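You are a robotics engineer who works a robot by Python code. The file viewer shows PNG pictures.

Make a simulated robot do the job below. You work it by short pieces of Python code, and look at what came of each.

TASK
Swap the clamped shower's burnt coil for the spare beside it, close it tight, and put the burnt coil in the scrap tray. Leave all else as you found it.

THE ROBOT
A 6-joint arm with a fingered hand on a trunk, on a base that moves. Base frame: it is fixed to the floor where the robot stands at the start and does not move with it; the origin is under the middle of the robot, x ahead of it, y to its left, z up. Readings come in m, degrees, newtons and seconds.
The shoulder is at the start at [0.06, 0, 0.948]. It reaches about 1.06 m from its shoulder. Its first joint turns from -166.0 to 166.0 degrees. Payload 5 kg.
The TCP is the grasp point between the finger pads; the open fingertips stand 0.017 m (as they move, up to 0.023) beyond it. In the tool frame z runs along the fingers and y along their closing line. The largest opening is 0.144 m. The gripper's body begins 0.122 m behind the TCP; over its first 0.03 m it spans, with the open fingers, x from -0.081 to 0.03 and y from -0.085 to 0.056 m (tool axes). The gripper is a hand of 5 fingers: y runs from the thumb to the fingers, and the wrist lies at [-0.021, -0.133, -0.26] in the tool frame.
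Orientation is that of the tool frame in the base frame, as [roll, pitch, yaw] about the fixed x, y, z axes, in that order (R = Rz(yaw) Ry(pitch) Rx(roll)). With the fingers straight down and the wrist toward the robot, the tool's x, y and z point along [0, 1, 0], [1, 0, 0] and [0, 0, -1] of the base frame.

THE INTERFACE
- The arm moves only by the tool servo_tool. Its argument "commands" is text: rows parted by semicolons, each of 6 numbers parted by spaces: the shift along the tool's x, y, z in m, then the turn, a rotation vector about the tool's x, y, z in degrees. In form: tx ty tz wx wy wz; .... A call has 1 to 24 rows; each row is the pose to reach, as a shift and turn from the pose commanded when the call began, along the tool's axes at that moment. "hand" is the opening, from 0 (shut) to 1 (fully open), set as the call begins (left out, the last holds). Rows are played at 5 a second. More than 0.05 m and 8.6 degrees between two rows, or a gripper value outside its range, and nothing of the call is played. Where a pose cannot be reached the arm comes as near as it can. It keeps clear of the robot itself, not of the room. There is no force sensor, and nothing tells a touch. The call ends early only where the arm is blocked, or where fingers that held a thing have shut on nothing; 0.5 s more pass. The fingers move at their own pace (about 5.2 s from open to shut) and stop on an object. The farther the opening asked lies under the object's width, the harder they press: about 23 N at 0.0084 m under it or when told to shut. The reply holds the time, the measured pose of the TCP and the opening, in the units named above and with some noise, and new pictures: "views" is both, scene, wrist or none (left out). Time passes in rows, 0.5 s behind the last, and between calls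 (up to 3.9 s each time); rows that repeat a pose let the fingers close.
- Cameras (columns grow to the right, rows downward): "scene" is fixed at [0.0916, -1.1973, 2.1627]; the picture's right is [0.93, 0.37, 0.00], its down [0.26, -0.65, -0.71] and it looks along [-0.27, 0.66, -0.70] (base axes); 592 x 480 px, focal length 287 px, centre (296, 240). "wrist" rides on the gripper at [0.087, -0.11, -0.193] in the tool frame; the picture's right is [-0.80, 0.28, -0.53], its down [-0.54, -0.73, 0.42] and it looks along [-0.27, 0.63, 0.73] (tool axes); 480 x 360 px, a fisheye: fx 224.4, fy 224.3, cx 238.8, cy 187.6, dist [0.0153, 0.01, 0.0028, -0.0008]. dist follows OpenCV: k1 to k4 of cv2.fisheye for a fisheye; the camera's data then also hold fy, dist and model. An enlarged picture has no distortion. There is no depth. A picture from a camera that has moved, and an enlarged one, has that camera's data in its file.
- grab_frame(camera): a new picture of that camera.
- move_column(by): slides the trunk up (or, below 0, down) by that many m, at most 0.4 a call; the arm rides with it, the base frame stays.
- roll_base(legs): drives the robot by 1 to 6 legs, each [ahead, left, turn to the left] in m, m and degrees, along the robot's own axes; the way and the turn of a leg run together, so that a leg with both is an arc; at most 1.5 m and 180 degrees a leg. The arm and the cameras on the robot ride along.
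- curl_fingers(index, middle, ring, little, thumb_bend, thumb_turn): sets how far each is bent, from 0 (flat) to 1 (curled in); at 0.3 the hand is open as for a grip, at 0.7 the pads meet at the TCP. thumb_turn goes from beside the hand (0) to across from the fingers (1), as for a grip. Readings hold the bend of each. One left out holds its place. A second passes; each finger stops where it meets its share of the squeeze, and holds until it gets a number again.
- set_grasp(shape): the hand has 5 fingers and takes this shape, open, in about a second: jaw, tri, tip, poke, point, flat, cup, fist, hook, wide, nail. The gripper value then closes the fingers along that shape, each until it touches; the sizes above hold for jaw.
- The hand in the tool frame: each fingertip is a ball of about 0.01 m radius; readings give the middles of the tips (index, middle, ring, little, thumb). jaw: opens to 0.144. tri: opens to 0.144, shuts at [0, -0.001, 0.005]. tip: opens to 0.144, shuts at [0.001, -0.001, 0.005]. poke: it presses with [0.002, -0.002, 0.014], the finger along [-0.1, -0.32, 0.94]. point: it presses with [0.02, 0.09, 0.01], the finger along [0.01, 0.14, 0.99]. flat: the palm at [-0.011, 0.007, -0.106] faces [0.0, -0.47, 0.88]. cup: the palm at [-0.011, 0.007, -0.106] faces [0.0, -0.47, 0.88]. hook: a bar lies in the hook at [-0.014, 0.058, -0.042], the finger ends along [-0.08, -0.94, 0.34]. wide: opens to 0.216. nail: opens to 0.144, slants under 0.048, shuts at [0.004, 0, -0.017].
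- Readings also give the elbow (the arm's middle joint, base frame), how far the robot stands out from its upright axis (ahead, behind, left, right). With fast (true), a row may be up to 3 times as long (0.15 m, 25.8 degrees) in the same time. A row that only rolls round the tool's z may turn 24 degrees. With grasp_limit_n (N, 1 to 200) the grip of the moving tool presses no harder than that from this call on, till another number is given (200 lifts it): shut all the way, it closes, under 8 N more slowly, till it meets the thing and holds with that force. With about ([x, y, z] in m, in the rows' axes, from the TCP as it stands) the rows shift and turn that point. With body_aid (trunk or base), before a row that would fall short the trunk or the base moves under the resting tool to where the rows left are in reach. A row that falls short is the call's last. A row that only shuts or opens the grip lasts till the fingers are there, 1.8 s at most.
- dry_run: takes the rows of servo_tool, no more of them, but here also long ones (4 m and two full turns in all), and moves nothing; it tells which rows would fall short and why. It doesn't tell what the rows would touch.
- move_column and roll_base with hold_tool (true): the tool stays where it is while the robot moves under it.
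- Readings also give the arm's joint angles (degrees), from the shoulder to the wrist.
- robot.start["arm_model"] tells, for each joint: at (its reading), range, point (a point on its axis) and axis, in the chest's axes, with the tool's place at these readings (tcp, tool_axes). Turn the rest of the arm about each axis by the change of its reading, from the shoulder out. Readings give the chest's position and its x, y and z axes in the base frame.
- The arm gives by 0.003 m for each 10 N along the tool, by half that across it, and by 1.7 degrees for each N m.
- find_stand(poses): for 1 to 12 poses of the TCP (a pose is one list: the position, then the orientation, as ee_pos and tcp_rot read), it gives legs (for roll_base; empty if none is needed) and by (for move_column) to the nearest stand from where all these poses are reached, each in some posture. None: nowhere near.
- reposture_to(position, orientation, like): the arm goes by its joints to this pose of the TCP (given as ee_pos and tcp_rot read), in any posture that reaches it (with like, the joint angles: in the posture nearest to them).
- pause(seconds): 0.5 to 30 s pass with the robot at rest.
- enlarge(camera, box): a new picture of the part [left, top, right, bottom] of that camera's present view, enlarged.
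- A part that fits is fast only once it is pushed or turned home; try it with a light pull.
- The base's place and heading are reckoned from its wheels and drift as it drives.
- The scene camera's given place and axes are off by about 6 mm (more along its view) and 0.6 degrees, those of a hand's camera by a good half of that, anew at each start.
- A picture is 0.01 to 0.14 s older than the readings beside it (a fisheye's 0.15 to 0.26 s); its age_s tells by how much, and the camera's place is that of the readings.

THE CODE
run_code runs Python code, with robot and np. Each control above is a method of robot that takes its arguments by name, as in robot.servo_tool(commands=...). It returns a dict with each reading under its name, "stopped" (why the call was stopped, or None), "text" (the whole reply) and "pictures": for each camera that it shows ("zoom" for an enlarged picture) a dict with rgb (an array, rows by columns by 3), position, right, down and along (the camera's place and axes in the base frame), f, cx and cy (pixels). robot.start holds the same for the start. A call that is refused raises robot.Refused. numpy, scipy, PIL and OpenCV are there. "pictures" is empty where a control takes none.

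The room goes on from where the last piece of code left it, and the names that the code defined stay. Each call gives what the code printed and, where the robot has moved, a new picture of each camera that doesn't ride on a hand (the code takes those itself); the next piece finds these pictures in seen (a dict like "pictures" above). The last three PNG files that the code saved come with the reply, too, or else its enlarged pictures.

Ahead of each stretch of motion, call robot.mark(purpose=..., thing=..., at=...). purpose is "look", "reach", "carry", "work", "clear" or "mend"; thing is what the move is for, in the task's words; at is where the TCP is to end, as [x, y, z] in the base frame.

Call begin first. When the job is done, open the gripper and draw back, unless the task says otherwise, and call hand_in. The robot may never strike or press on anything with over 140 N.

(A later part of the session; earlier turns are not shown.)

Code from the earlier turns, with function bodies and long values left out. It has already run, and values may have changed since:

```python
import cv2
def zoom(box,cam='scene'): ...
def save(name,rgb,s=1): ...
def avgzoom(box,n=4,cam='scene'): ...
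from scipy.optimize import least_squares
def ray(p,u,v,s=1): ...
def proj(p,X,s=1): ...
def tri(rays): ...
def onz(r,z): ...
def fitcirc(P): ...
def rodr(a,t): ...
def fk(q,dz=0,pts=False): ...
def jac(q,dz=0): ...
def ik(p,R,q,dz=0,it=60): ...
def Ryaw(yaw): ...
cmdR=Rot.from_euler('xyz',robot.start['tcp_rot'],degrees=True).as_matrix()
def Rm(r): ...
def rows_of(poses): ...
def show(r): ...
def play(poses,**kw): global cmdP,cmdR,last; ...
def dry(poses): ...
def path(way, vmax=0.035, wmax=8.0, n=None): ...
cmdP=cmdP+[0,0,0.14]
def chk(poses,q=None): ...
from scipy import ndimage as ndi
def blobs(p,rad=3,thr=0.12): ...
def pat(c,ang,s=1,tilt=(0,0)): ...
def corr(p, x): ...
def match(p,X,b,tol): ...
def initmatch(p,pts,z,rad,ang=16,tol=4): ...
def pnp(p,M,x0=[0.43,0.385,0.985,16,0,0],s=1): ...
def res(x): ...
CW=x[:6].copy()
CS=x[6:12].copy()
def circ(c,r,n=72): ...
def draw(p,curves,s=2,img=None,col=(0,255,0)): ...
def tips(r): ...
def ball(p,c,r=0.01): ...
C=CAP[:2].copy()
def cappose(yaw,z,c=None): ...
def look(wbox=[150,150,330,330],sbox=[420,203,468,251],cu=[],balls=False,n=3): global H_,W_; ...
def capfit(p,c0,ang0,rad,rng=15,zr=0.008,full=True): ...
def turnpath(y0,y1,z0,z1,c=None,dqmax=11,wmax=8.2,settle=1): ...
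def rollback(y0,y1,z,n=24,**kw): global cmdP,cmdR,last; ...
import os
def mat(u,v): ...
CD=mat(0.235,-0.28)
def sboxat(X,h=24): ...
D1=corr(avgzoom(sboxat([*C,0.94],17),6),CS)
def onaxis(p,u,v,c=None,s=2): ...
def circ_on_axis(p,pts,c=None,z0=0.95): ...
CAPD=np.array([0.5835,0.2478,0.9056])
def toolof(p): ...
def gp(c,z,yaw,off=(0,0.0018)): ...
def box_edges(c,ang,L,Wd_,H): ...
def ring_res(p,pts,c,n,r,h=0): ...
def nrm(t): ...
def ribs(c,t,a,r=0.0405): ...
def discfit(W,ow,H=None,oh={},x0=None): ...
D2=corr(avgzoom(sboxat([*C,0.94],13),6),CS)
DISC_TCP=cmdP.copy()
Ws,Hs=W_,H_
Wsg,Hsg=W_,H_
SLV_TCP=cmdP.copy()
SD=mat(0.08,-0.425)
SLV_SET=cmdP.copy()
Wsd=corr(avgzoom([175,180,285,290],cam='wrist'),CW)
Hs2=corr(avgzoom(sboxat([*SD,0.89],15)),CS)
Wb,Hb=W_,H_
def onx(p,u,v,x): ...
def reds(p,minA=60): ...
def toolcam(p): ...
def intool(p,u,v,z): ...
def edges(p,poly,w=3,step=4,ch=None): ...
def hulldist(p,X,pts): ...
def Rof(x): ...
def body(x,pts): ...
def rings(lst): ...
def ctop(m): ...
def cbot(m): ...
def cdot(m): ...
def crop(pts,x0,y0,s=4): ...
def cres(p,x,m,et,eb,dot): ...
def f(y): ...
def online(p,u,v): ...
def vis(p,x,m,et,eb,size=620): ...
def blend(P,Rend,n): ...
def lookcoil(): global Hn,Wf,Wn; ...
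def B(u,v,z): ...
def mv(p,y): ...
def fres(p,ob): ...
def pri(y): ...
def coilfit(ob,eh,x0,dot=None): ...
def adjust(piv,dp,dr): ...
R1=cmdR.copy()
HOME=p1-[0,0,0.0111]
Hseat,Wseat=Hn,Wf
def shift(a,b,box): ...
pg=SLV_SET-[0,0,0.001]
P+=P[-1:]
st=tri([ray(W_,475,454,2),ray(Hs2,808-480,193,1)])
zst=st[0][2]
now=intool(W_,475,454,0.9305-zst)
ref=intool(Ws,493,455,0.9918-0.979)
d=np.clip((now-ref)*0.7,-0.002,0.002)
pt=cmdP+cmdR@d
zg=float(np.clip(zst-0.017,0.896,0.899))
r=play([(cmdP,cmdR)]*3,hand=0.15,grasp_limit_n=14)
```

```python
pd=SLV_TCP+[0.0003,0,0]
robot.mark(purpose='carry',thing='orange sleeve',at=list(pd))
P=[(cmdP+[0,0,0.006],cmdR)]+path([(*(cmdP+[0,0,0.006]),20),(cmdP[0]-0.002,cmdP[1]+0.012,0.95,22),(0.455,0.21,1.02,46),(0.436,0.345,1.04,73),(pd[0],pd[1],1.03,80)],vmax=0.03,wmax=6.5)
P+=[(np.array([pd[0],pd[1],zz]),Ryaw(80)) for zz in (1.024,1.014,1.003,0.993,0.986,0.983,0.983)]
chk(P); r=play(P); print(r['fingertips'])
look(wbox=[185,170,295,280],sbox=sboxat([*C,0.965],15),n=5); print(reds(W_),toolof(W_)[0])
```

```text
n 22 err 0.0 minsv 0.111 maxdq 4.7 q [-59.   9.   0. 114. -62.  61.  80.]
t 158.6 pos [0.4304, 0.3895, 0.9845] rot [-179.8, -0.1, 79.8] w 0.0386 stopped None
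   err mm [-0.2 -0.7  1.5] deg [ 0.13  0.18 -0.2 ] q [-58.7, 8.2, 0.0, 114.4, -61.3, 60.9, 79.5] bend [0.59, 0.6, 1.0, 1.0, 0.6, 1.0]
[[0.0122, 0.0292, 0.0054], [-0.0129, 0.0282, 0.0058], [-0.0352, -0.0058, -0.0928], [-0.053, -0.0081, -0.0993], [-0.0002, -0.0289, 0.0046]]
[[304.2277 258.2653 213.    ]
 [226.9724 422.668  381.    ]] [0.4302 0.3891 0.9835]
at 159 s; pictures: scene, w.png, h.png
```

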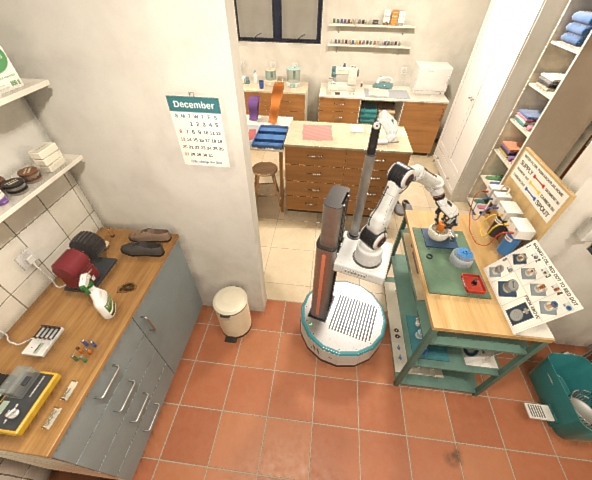

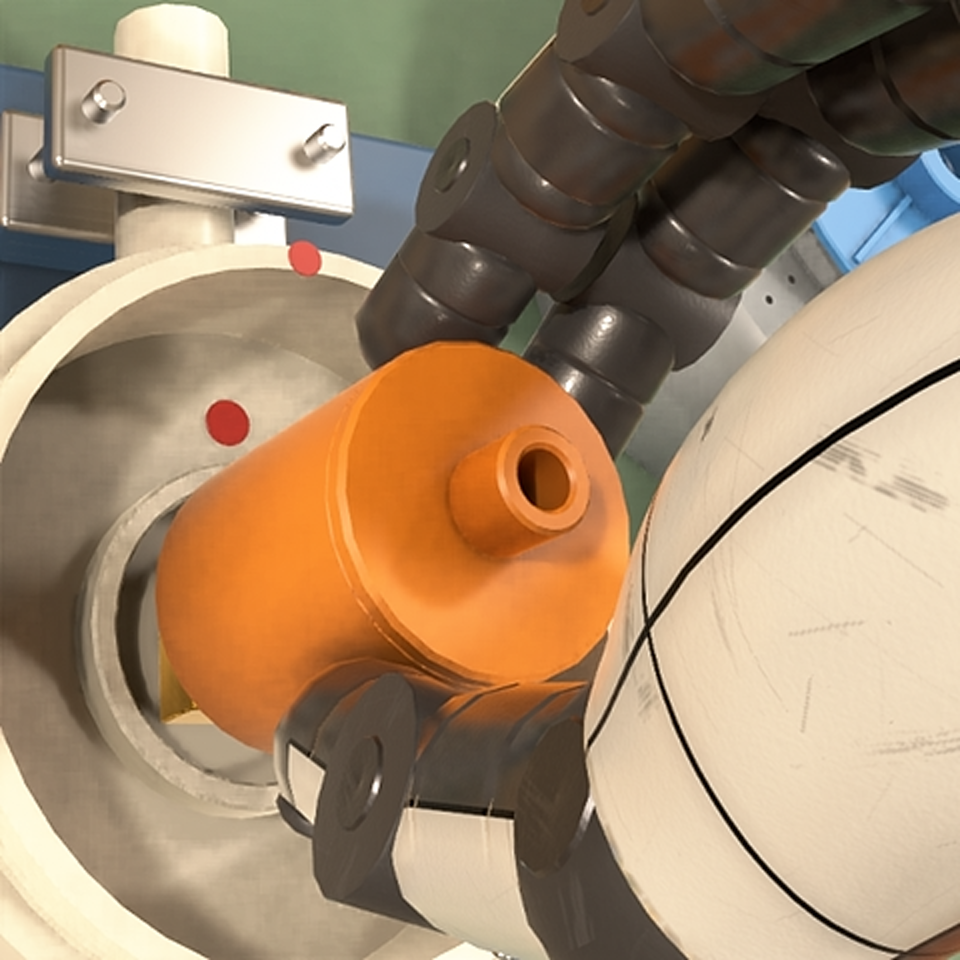

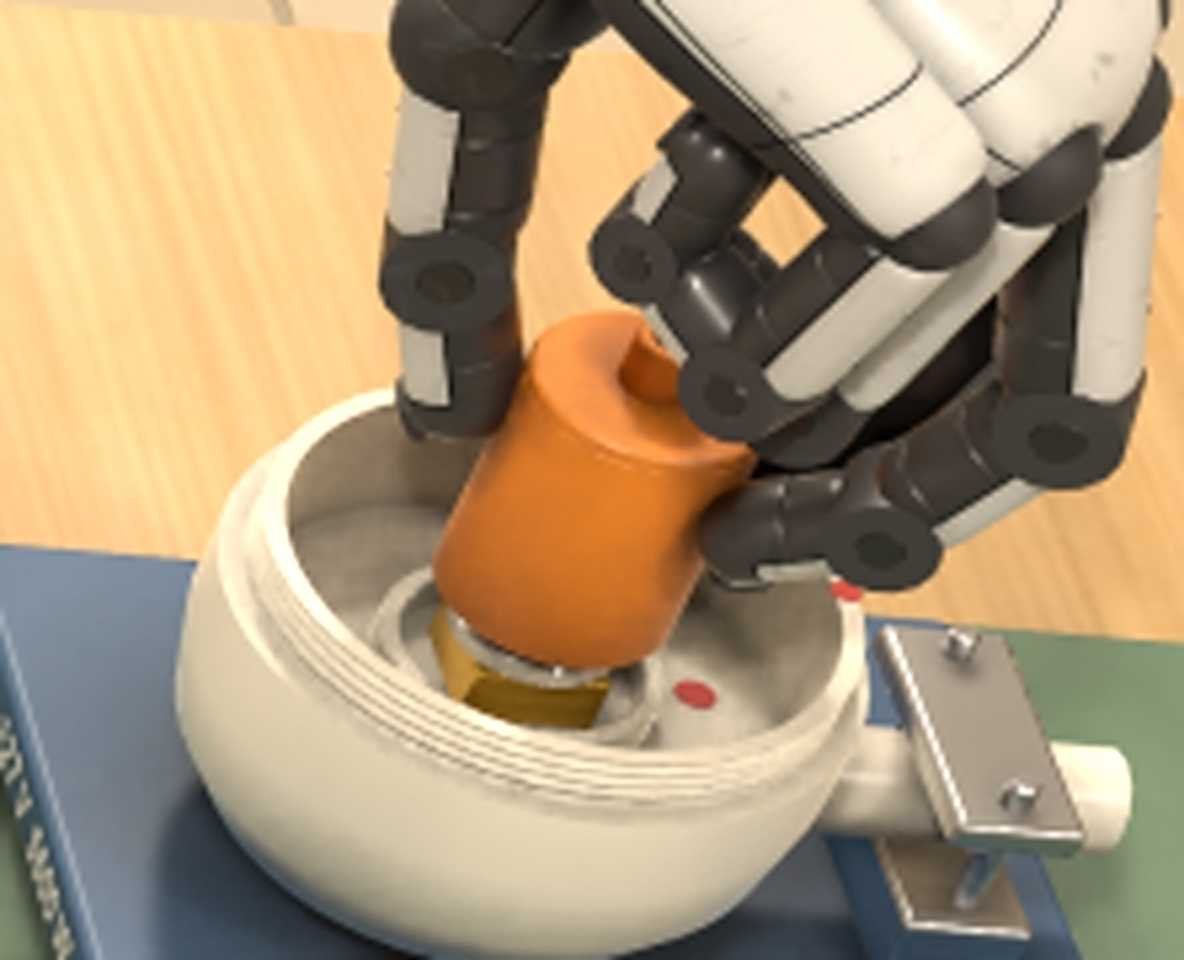

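```python
SL=lambda r,L: rings([(r-0.001,0),(r,-0.001),(r,-L)])
ew=np.vstack([edges(W_,[(385,364),(420,345),(470,342),(525,363),(580,412),(618,480),(628,560)],3),edges(W_,[(605,635),(570,668),(525,682)],3),edges(W_,[(355,385),(280,435),(200,488)],3),edges(W_,[(185,503),(163,548),(156,600),(172,668),(215,722),(265,750)],3)])
eh=np.vstack([edges(H_,[(535,345),(565,318),(600,311),(635,313)],2,2),edges(H_,[(490,440),(462,495),(440,540)],2,2),edges(H_,[(434,575),(450,610),(500,645),(560,665),(610,668),(655,652),(680,610),(695,578)],2,2,ch=np.array([1,-0.3,-0.7]))])
rin=edges(W_,[(150,527),(128,565),(117,620),(123,680),(155,742),(210,779),(265,786)],3)
ob=dict(fd=(227,422.7),rd=(304.2,258.3),c2=(163,723))
def f(y):
    w=mv(W_,y[5:11]); xx=[*y[:5],0]; X=body(xx,SL(y[11],y[12]))
    return np.r_[hulldist(w,X,ew)/1.5,hulldist(H_,X,eh),(proj(w,body(xx,[[0,0,0.012]]),2)[0]-[544,479])/2,hulldist(w,circ([*C,y[14]],y[13]),rin)/1.5,fres(w,ob),pri(y[5:11]),(y[14]-0.919)/0.001]
o=least_squares(f,[*C,0.989,0,0,0,0,0,0,0,0,0.022,0.055,0.023,0.919],x_scale=[1e-3]*3+[1]*2+[1e-3]*3+[1]*3+[1e-3]*4,loss='soft_l1'); y=o.x; print(y,np.sqrt(np.mean(o.fun**2)))
bot=body([*y[:5],0],[[0,0,-y[12]]])[0]; print('bottom off mm',((bot-[*C,0.9115])*1000).round(2))
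```

```text
[ 0.4326  0.3908  0.9892  0.5167  0.0549  0.0007  0.0019 -0.0008  0.0645 -0.0118 -0.0346  0.0225  0.0545  0.0235  0.9196] 0.33053039484342045
bottom off mm [ 0.37  1.27 23.24]
at 159 s; pictures: none, as the robot has not moved
```

```python
p1=cmdP+[-0.0003,-0.0011,0]
r=play([(p1-[0,0,d],cmdR) for d in (0.003,0.007,0.011,0.014,0.017,0.020,0.023,0.025,0.025)]); print(r['fingertips'])
look(wbox=[185,170,295,280],sbox=sboxat([*C,0.965],15),n=5)
save('w.png',np.hstack([W_['rgb'],Wsg['rgb']])); save('h.png',np.hstack([H_['rgb'][170:400,170:400],Hsg['rgb'][170:400,170:400]]),3)
```

```text
t 160.5 pos [0.4312, 0.3896, 0.9608] rot [-179.9, -0.2, 79.8] w 0.0386 stopped None
   err mm [0.9 0.5 2.8] deg [ 0.21  0.06 -0.2 ] q [-58.7, 9.9, 0.0, 115.8, -62.4, 58.2, 83.4] bend [0.6, 0.6, 1.0, 1.0, 0.6, 1.0]
[[0.0122, 0.0292, 0.0054], [-0.0129, 0.0282, 0.0058], [-0.0352, -0.0058, -0.0928], [-0.053, -0.0081, -0.0993], [-0.0002, -0.0289, 0.0046]]
at 161 s; pictures: scene, w.png, h.png
```

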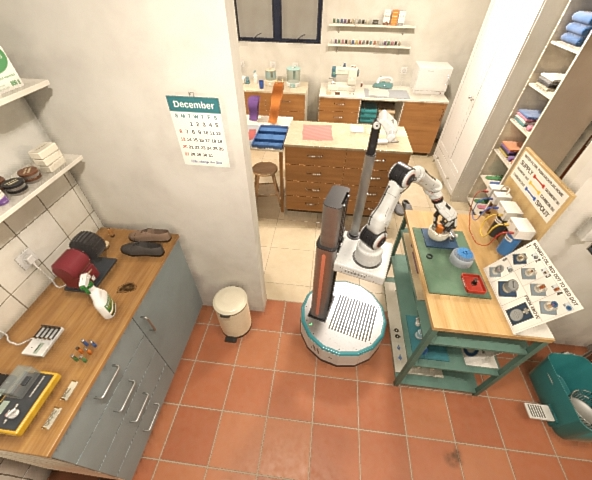

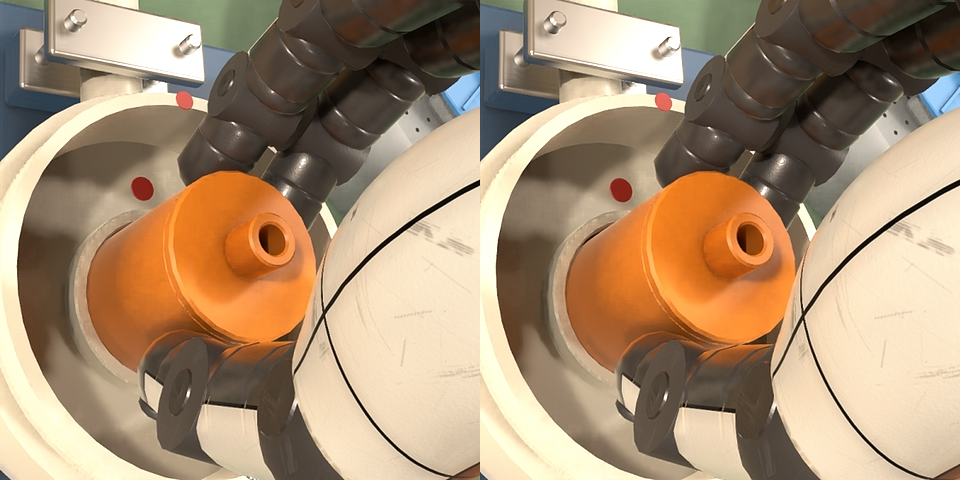

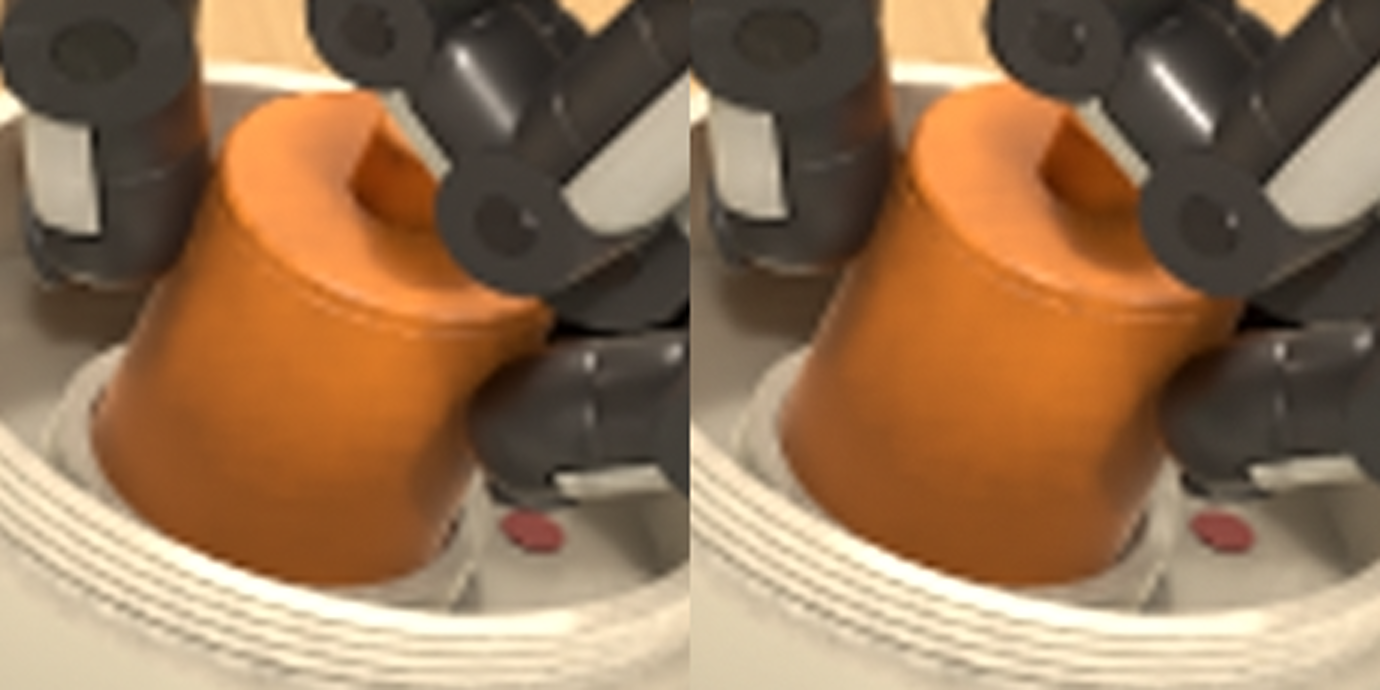

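```python
robot.mark(purpose='clear',thing='orange sleeve',at=list(cmdP+[0,0,0.045]))
r=play([(cmdP+[0,0,0.003],cmdR)]*3,hand=0.42); print(r['fingertips']); assert r['gripper_width']>0.05
r=play([(cmdP+[0,0,d],cmdR) for d in (0.006,0.019)])
robot.mark(purpose='reach',thing='blue disc',at=list(DISC_TCP)); pg=DISC_TCP
P=path([(*cmdP,80),(cmdP[0]+0.001,cmdP[1]-0.001,1.005,80),(0.46,0.364,1.025,72),(0.555,0.278,1.0,43),(pg[0],pg[1],0.96,33),(pg[0],pg[1],0.95,33)],vmax=0.022,wmax=6)
P+=P[-1:]; chk(P); r=play(P,hand=0.73); print(r['fingertips'])
look(wbox=[170,170,300,300],sbox=sboxat([*CD,0.92],18)); os.remove('h.png')
D5=corr(avgzoom(sboxat([*C,0.94],13),6),CS); print('sleeve shift',shift(D5,D2,(290,140,370,210)))
save('d.png',np.hstack([D5['rgb'][120:360,170:420],D2['rgb'][120:360,170:420]]),2)
xx,_=capfit(W_,CAPD,52.8,2.6,3,0.003); tp,Rt=toolof(W_); print(tp,'cap in tool',Rt.T@(xx[:3]-tp))
```

```text
t 161.6 pos [0.4303, 0.3886, 0.9623] rot [-179.8, -0.1, 79.8] w 0.0568 stopped None
   err mm [-0.  -0.5  1.3] deg [ 0.13  0.18 -0.2 ] q [-58.8, 9.8, 0.0, 115.8, -62.3, 58.4, 83.1] bend [0.53, 0.54, 1.0, 1.0, 0.55, 1.0]
[[0.012, 0.0398, 0.0052], [-0.0121, 0.0384, 0.0041], [-0.0352, -0.0079, -0.0889], [-0.0528, -0.0106, -0.0958], [0.0003, -0.04, 0.0043]]
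t 162.5 pos [0.431, 0.3896, 0.9812] rot [-179.8, -0.1, 79.8] w 0.0609 stopped None
   err mm [0.7 0.5 1.2] deg [ 0.13  0.18 -0.2 ] q [-58.7, 8.4, 0.0, 114.7, -61.5, 60.4, 80.0] bend [0.53, 0.53, 0.95, 0.96, 0.53, 1.0]
n 15 err 0.0 minsv 0.107 maxdq 3.0 q [-39.  26.   0.  96. -63.  81.  91.]
t 165.8 pos [0.5845, 0.2501, 0.9505] rot [-179.7, 0.0, 33.0] w 0.1036 stopped None
   err mm [ 0.3 -1.2  0.5] deg [ 0.25  0.16 -0.  ] q [-38.8, 25.1, 0.0, 96.3, -63.0, 81.1, 91.1] bend [0.41, 0.41, 0.95, 0.96, 0.41, 0.99]
[[0.0123, 0.0634, 0.0049], [-0.012, 0.0629, 0.0046], [-0.0347, -0.0104, -0.0787], [-0.0515, -0.0119, -0.0879], [-0.0003, -0.0639, 0.0037]]
sleeve shift [-1.7267  2.3544]
capfit [ 0.5836  0.2496  0.9035 52.9611  0.6841 -0.3967] n 19 rms 0.6
[0.5841 0.2497 0.9491] cap in tool [-0.0005  0.      0.0456]
at 166 s; pictures: scene, w.png, d.png
```

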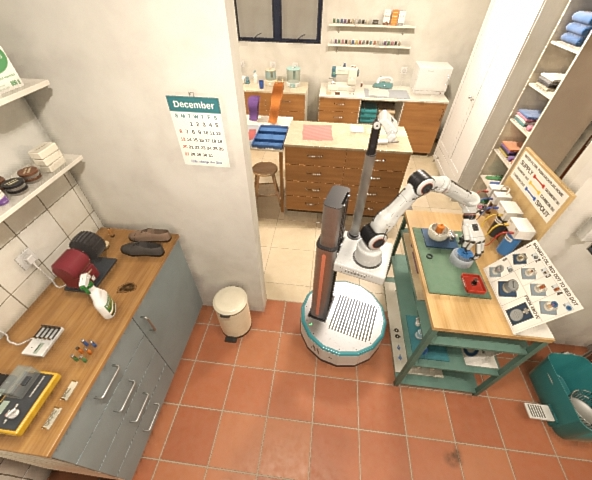

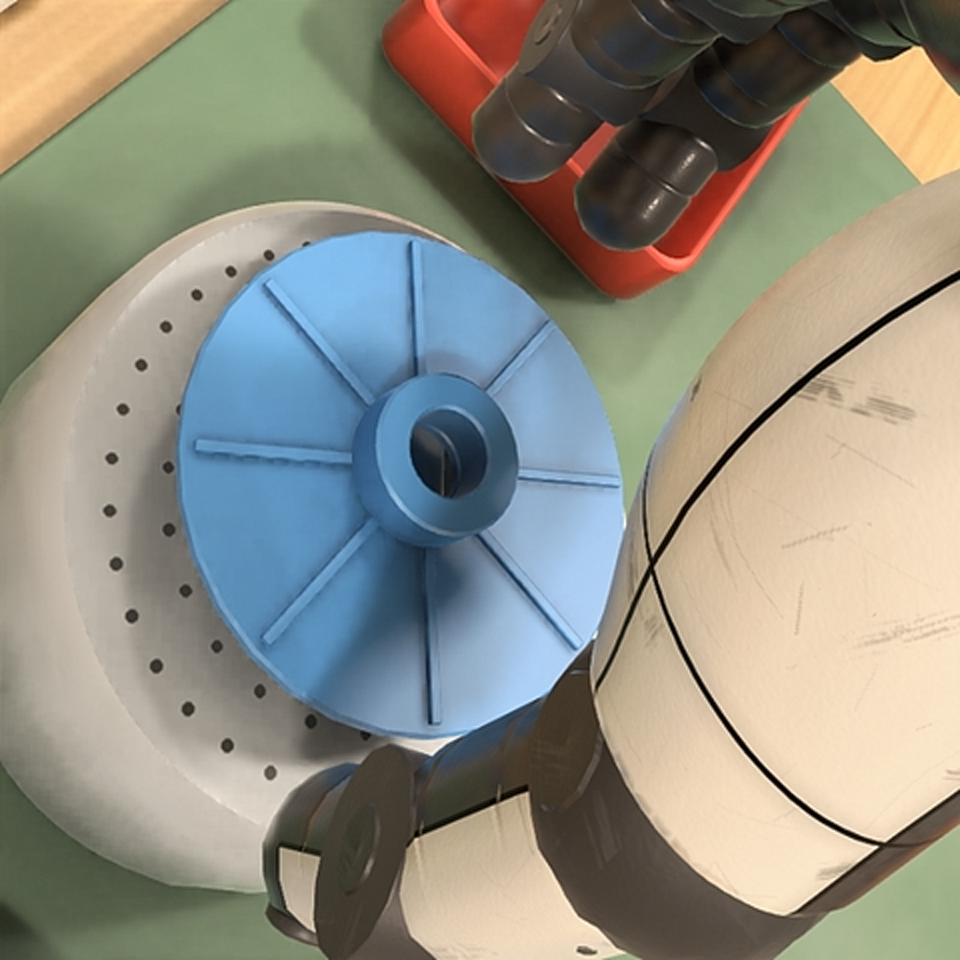

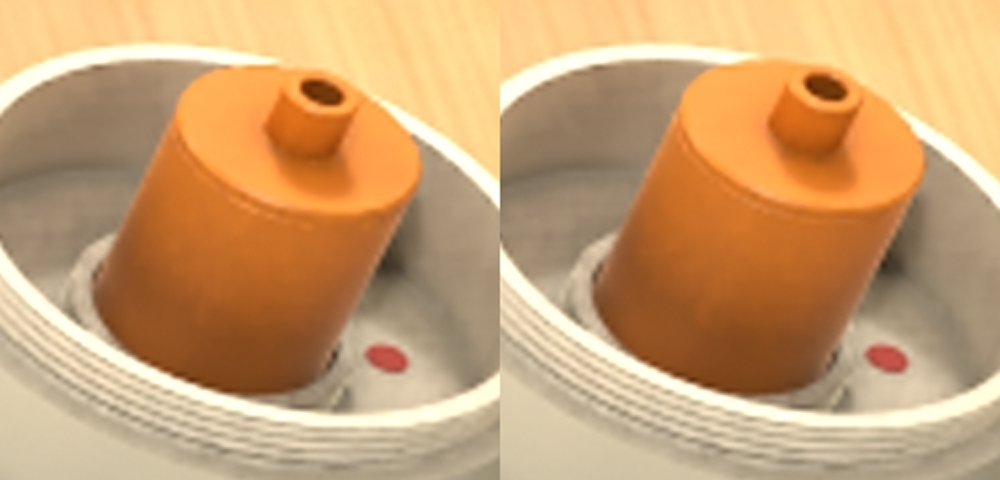

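```python
discfit(W_,{0:(414,242),1:(268,281),2:(196,443),3:(268,640),4:(436,721),5:(579,646),6:(617,481),7:(551,323),8:(448,452)},x0=[0.587,0.245,0.922,0,0,-31])
r=play([(np.array([pg[0],pg[1],zz]),cmdR) for zz in (0.944,0.936,0.930,0.928)])
r=play([(cmdP,cmdR)]*3,hand=0.54,grasp_limit_n=10); print(r['fingertips'])
look(wbox=[170,170,300,300],sbox=sboxat([*CD,0.92],18));
```

```text
disc [  0.5855   0.2498   0.9236   0.62     0.2251 -32.6541   0.       0.    ] 1.1
  in tool [0.0012 0.0007 0.0255] [-0.0037  0.0061 -1.    ]
t 167.0 pos [0.5854, 0.2518, 0.9281] rot [-179.7, 0.0, 33.0] w 0.1036 stopped None
   err mm [1.2 0.5 0.1] deg [ 0.25  0.16 -0.  ] q [-38.8, 26.9, 0.0, 97.0, -62.8, 78.7, 93.8] bend [0.41, 0.41, 0.95, 0.96, 0.41, 0.99]
t 168.5 pos [0.5854, 0.2518, 0.9282] rot [-179.7, -0.1, 33.0] w 0.0791 stopped None
   err mm [1.2 0.5 0.2] deg [0.31 0.08 0.  ] q [-38.8, 26.9, 0.0, 97.0, -62.8, 78.7, 93.8] bend [0.48, 0.48, 1.0, 1.0, 0.48, 1.0]
[[0.0128, 0.0495, 0.0063], [-0.0118, 0.0504, 0.0053], [-0.0358, -0.0094, -0.0902], [-0.0509, -0.0095, -0.098], [-0.0001, -0.0508, 0.0033]]
at 169 s; pictures: scene, w.png, h.png
```

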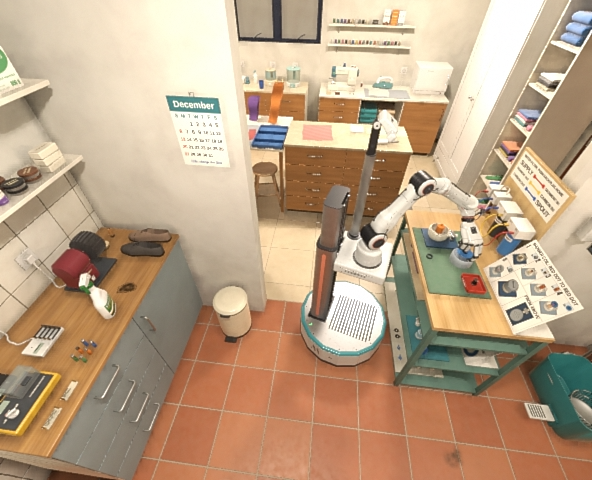

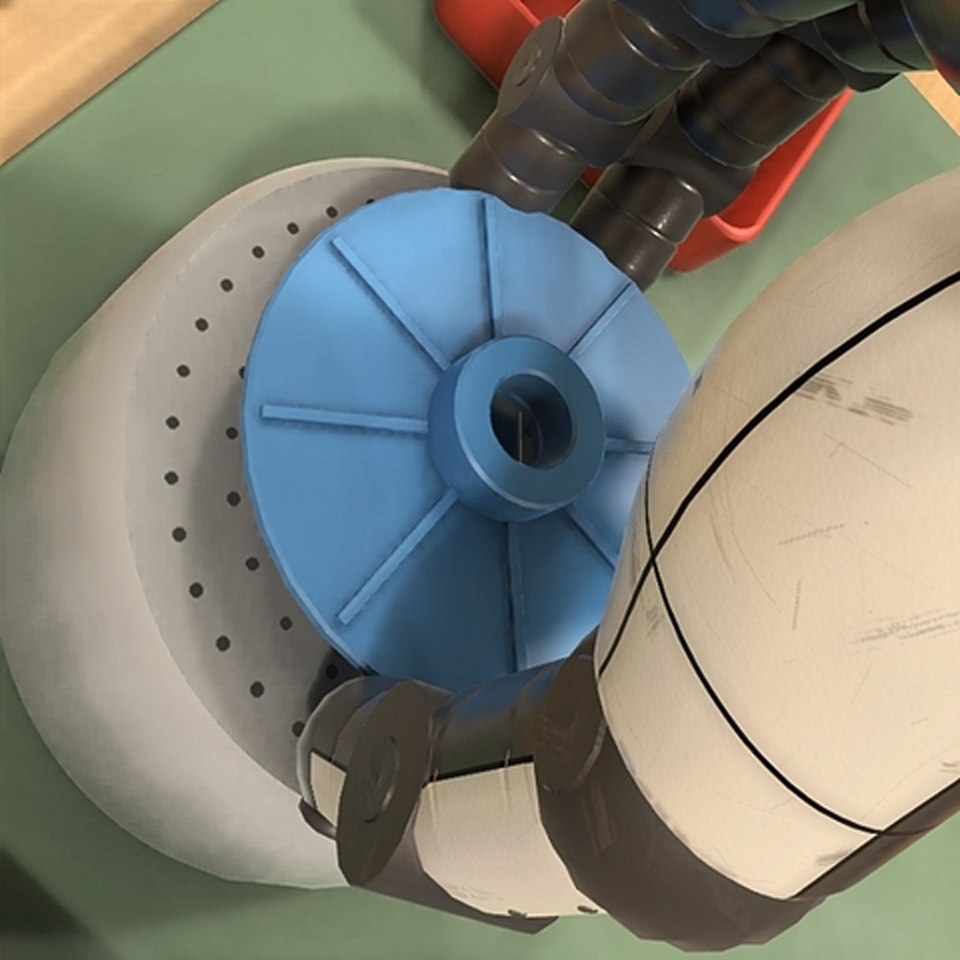

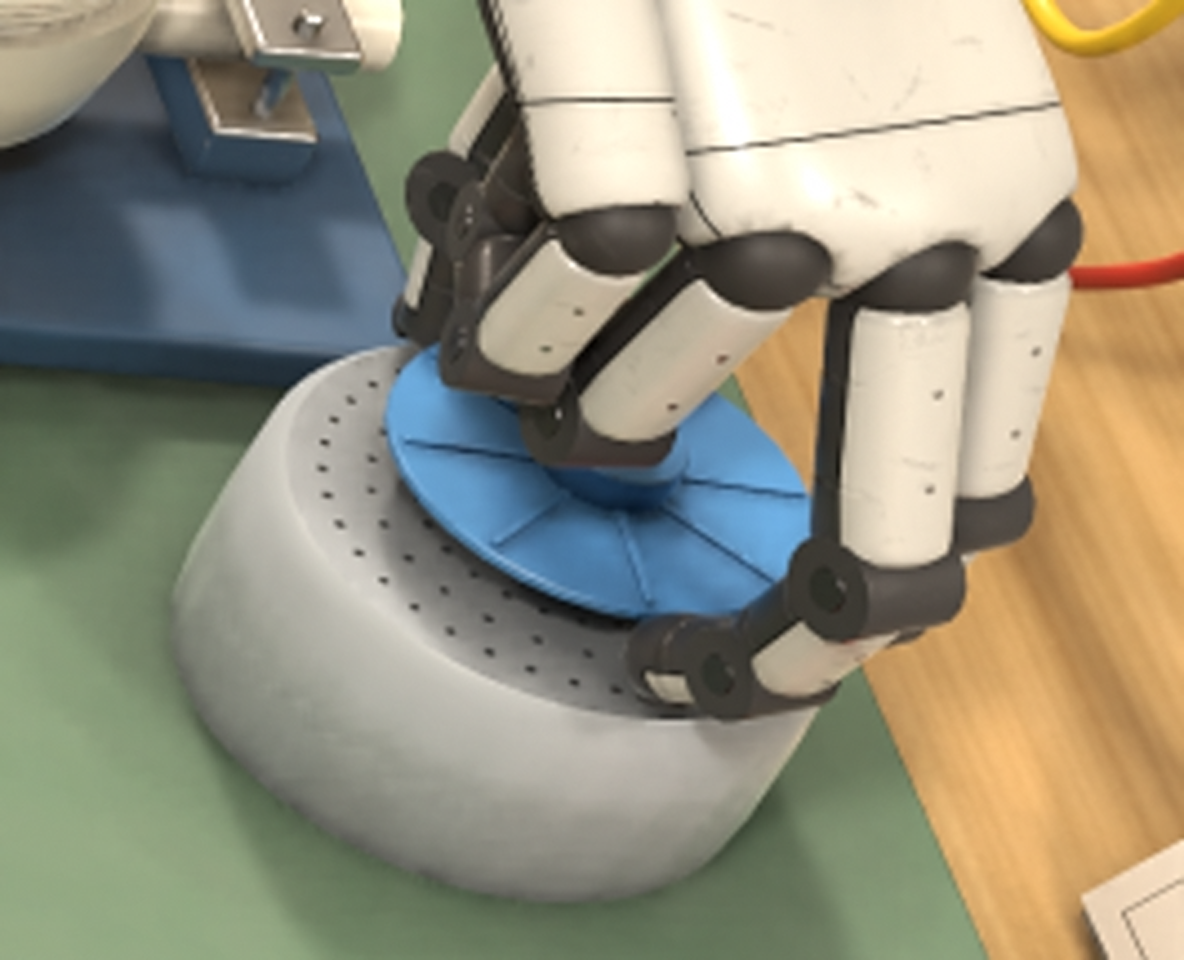

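```python
Wd0=W_
robot.mark(purpose='carry',thing='blue disc',at=[C[0],C[1],0.974])
r=play([(cmdP+[0,0,d],cmdR) for d in (0.002,0.006,0.011,0.015)]); print(r['fingertips'])
look(wbox=[170,170,300,300],sbox=sboxat([*CD,0.92],18)); print(shift(W_,Wd0,(150,130,300,300)))
```

```text
t 169.7 pos [0.586, 0.2503, 0.943] rot [-179.7, -0.1, 33.0] w 0.0795 stopped None
   err mm [ 1.8 -1.  -0. ] deg [0.31 0.08 0.  ] q [-38.8, 25.7, 0.0, 96.5, -62.9, 80.3, 92.0] bend [0.48, 0.48, 1.0, 1.0, 0.48, 1.0]
[[0.0121, 0.0493, 0.0066], [-0.0121, 0.0494, 0.0058], [-0.035, -0.0066, -0.0901], [-0.0516, -0.0087, -0.0975], [-0.0001, -0.0508, 0.0033]]
[-0.3708  0.577 ]
at 170 s; pictures: scene, w.png, h.png
```

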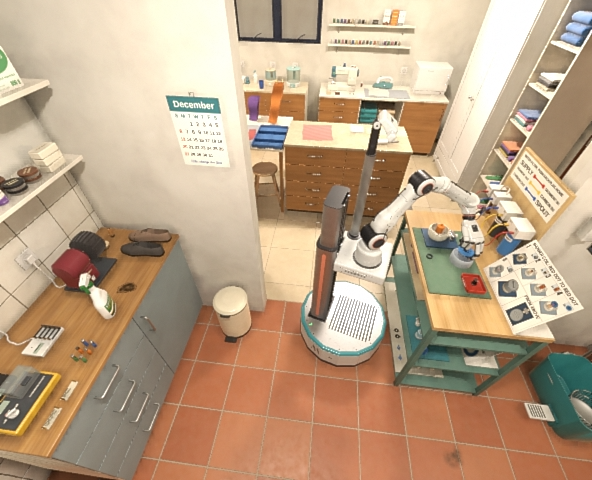

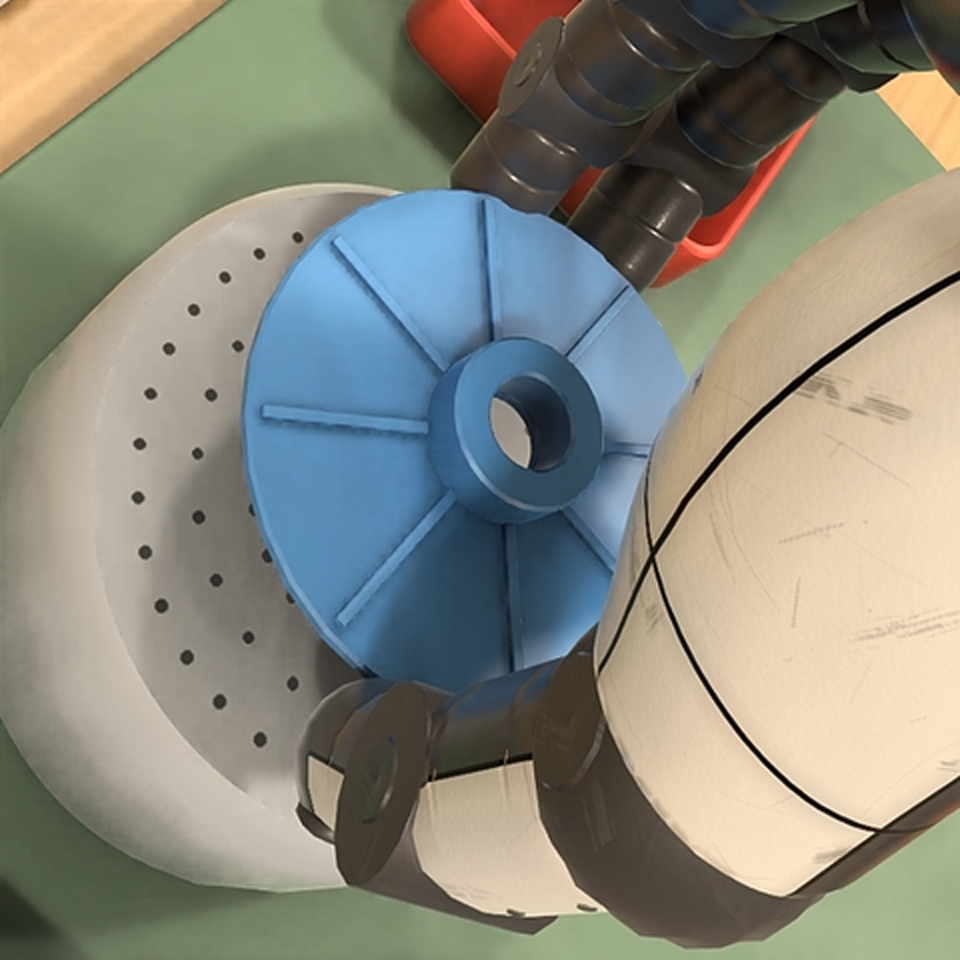

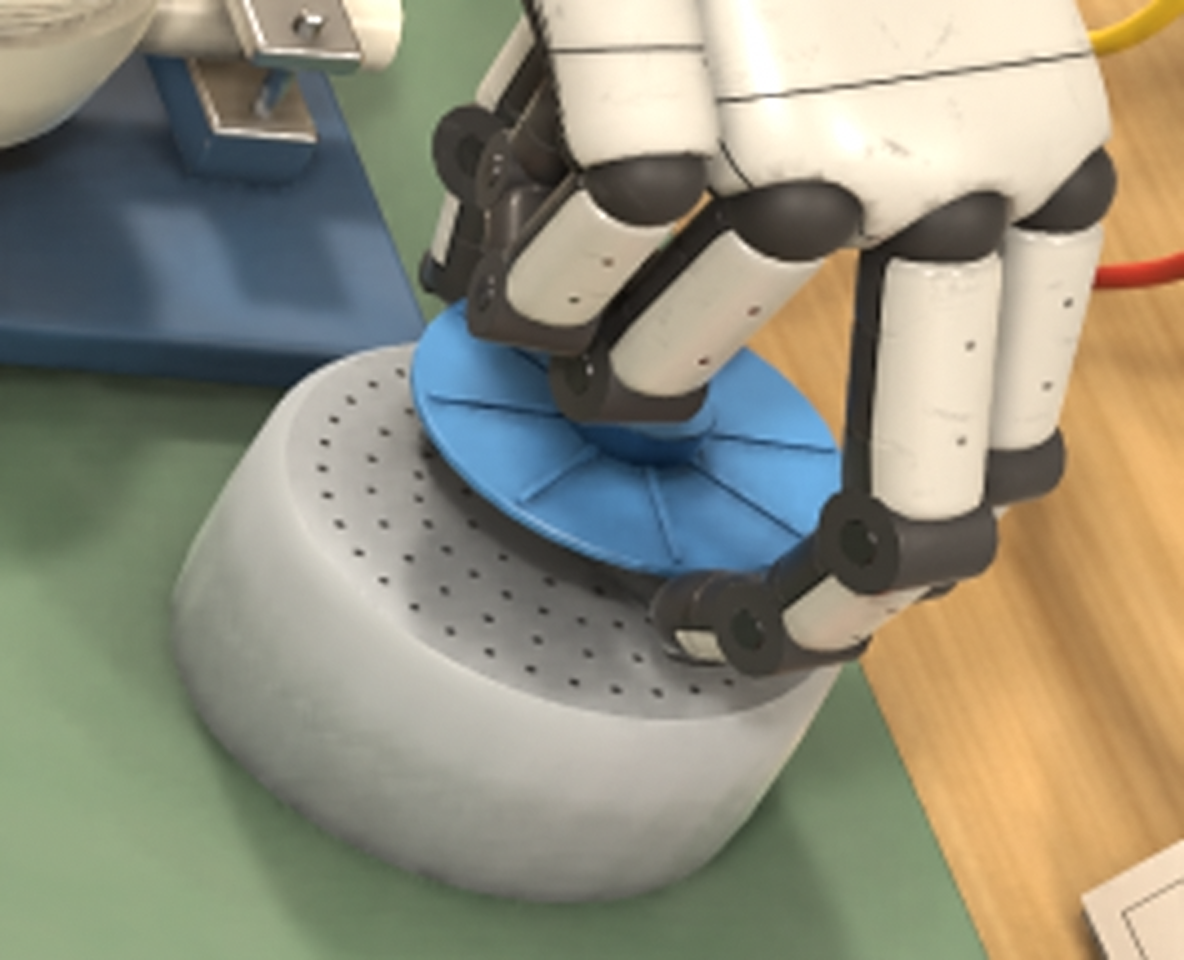

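```python
OWD={0:(485,200),1:(336,239),2:(264,411),3:(343,623),7:(629,289),8:(529,422)}
xd=discfit(W_,OWD,H_,{5:(432,397),6:(522,499),7:(677,559),1:(830,450)},x0=[0.587,0.248,0.939,0,0,-31])
tp,Rt=toolof(W_); dt=Rt.T@(xd[:3]-tp); Wd1=W_
pd,_=gp(C+[-0.0003,-0.0012],0.9745,80,dt[:2])
P=path([(*cmdP,33),(cmdP[0]-0.012,cmdP[1]+0.01,0.985,36),(0.52,0.308,1.02,55),(pd[0]+0.01,pd[1]-0.009,1.018,78),(pd[0],pd[1],1.003,80)],vmax=0.02,wmax=4.5)
P+=[(np.array([pd[0],pd[1],zz]),Ryaw(80)) for zz in (0.998,0.993,0.991,0.991)]
chk(P); r=play(P); print(r['fingertips'])
look(wbox=[170,170,300,300],sbox=sboxat([*C,0.975],15),n=5); print(shift(W_,Wd1,(150,130,300,300)),reds(W_))
```

```text
disc [  0.5851   0.2499   0.9388  -0.1093   0.4163 -32.6644   0.0006  -0.0006] 1.9
  in tool [-0.0006  0.0005  0.0027] [ 0.0086 -0.0022 -1.    ]
n 19 err 0.0 minsv 0.108 maxdq 2.3 q [-59.   8.   0. 114. -61.  62.  78.]
t 173.5 pos [0.432, 0.3903, 0.9913] rot [-179.5, -0.2, 79.9] w 0.0795 stopped None
   err mm [0.6 0.8 0.3] deg [ 0.28  0.46 -0.1 ] q [-58.6, 7.7, 0.0, 113.8, -60.9, 61.7, 78.1] bend [0.48, 0.48, 1.0, 1.0, 0.48, 1.0]
[[0.0121, 0.0493, 0.0066], [-0.0121, 0.0494, 0.0058], [-0.035, -0.0066, -0.0901], [-0.0516, -0.0087, -0.0975], [-0.0001, -0.0508, 0.0033]]
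[-0.4305 -0.2169] [[945.4241 144.4684 316.    ]]
at 174 s; pictures: scene, w.png, h.png
```

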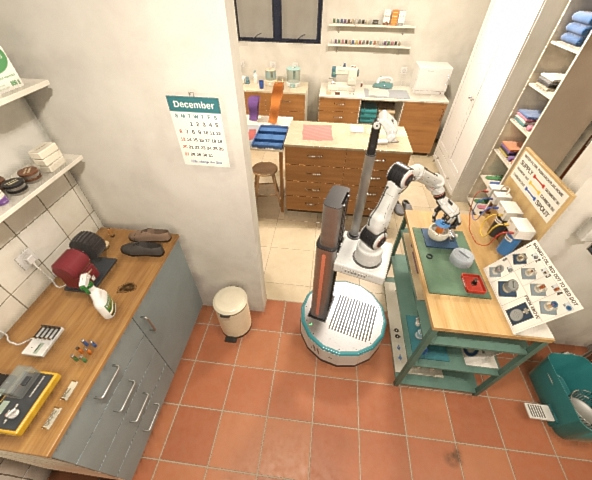

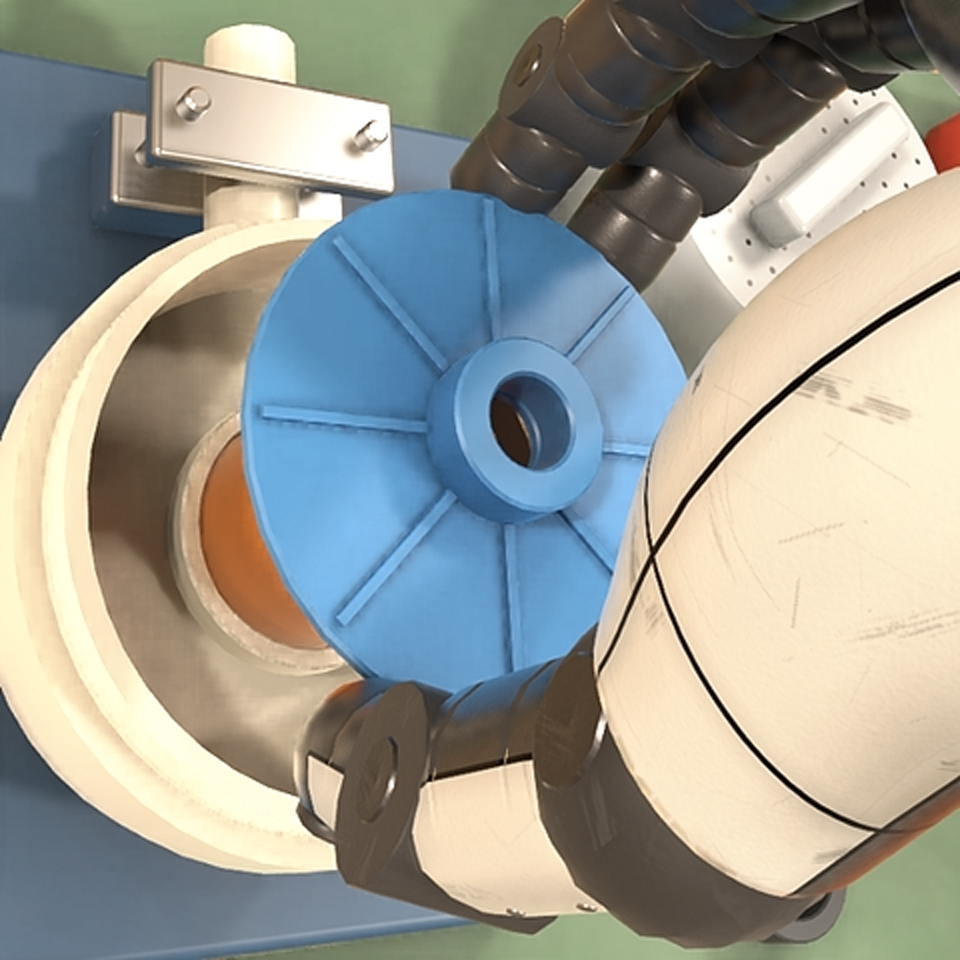

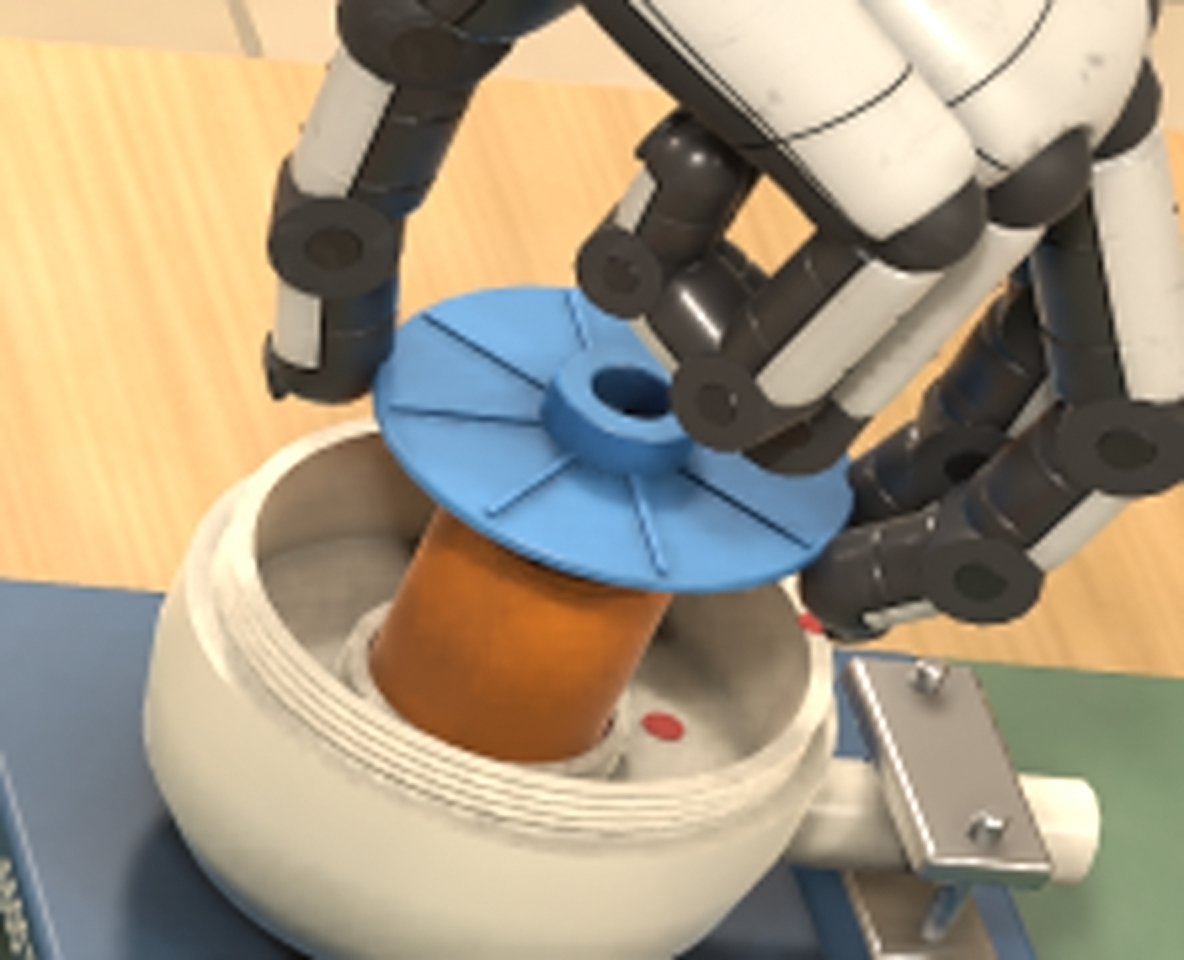

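```python
Wz=corr(avgzoom([222,208,260,246],6,cam='wrist'),CW)
im=(255*(Wz['rgb']/255.)**0.5).astype(np.uint8); save('z.png',im,2)
# rim circle from a view with known pose
ob=dict(fd=(315.6,280.4),rd=(406.9,87.2),c1=(269,417),c2=(237,635),c3=(233,440))
yb=least_squares(lambda y:np.r_[fres(mv(Wb,y),ob),pri(y)],np.zeros(6),x_scale=[1e-3]*3+[1]*3).x
er=edges(Wb,[(340,98),(230,122),(130,195),(55,310),(21,460),(38,620),(110,775),(230,890),(360,938),(470,935)],4,6)
o=least_squares(lambda y:hulldist(mv(Wb,yb),circ([y[0],y[1],0.9414],y[2]),er),[*C,0.051],x_scale=1e-3,loss='soft_l1'); print('rim',o.x,np.std(o.fun)); RIM=o.x
print('stub by scene',onz(ray(D5,665-3.5,327+4.7,2),0.9789),'first',onz(ray(D1,654,348,2),0.9789))
er=edges(W_,[(305,239),(240,255),(170,305),(115,385),(88,480),(95,580),(135,675),(200,748),(285,790)],3,5)
ei=edges(W_,[(236,436),(212,470),(199,520),(208,578),(240,622),(285,647),(322,649)],3)
OWD={0:(487,199),1:(336,239),2:(263,411),3:(343,623),7:(629,289),8:(528.5,421.5)}
OHD={2:(571,293),3:(424,314),4:(390,407),5:(490,514),6:(662,573),7:(810,546),8:(631,391)}
def f(y):
    w=mv(W_,y[6:12]); X=ribs(y[:3],y[3:5],y[5],y[12])
    return np.concatenate([(proj(w,X[k],2)[0]-v)/2 for k,v in OWD.items()]+[(proj(H_,X[k],2)[0]-v)/2 for k,v in OHD.items()]+[hulldist(w,circ([*RIM[:2],0.9414],RIM[2]),er)/1.5,hulldist(w,circ([*C,0.9196],0.0235),ei)/1.5,pri(y[6:12])])
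o=least_squares(f,[*C,0.987,0,0,15,0,0,0,0,0,0,0.0415],x_scale=([1e-3]*3+[1]*3)*2+[1e-3],loss='soft_l1'); y=o.x; print(y,np.std(o.fun))
save('z.png',draw(mv(Wz,y[6:12]),[circ([*C,0.9789],0.0045),circ([*C,0.9789],0.0069)],img=cv2.resize(im,None,fx=2,fy=2,interpolation=cv2.INTER_CUBIC))[240:720,240:760])
```

```text
rim [0.4325 0.3898 0.0519] 0.30304774282116487
stub by scene [0.4319 0.3895 0.9789] first [0.432  0.3899 0.9789]
[ 0.4323  0.3886  0.9869  0.2825 -0.0225 14.1921 -0.0008  0.001   0.0005  0.1104 -0.1035 -0.059   0.0419] 0.4857755179199046
at 174 s; pictures: z.png
```

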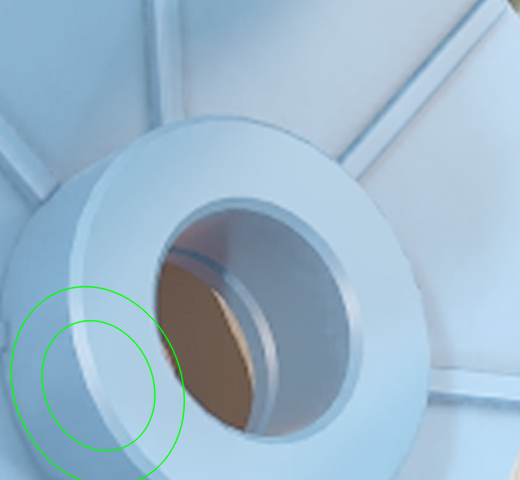

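```python
p1=cmdP+[-0.0002,0.001,0]; Wd2=W_
r=play([(p1-[0,0,d],cmdR) for d in (0.0015,0.0035,0.0055,0.0075,0.0095)]); print(r['fingertips'])
look(wbox=[170,170,300,300],sbox=sboxat([*C,0.975],15),n=3); print(shift(W_,Wd2,(140,110,220,300))); os.remove('h.png')
Wz=corr(avgzoom([222,208,260,246],4,cam='wrist'),CW); save('w.png',np.hstack([W_['rgb'],(255*(Wz['rgb']/255.)**0.6).astype(np.uint8)]),1.5)
```

```text
t 175.0 pos [0.4327, 0.3905, 0.9822] rot [-179.7, -0.2, 79.9] w 0.0787 stopped None
   err mm [1.5 0.  0.7] deg [ 0.25  0.26 -0.1 ] q [-58.7, 8.4, 0.0, 114.4, -61.2, 60.6, 79.6] bend [0.48, 0.48, 1.0, 1.0, 0.48, 1.0]
[[0.0135, 0.0495, 0.006], [-0.0123, 0.0501, 0.0057], [-0.0349, -0.0065, -0.0921], [-0.0517, -0.0088, -0.0987], [-0.0001, -0.0508, 0.0033]]
[0.4465 0.6235]
at 175 s; pictures: scene, w.png
```

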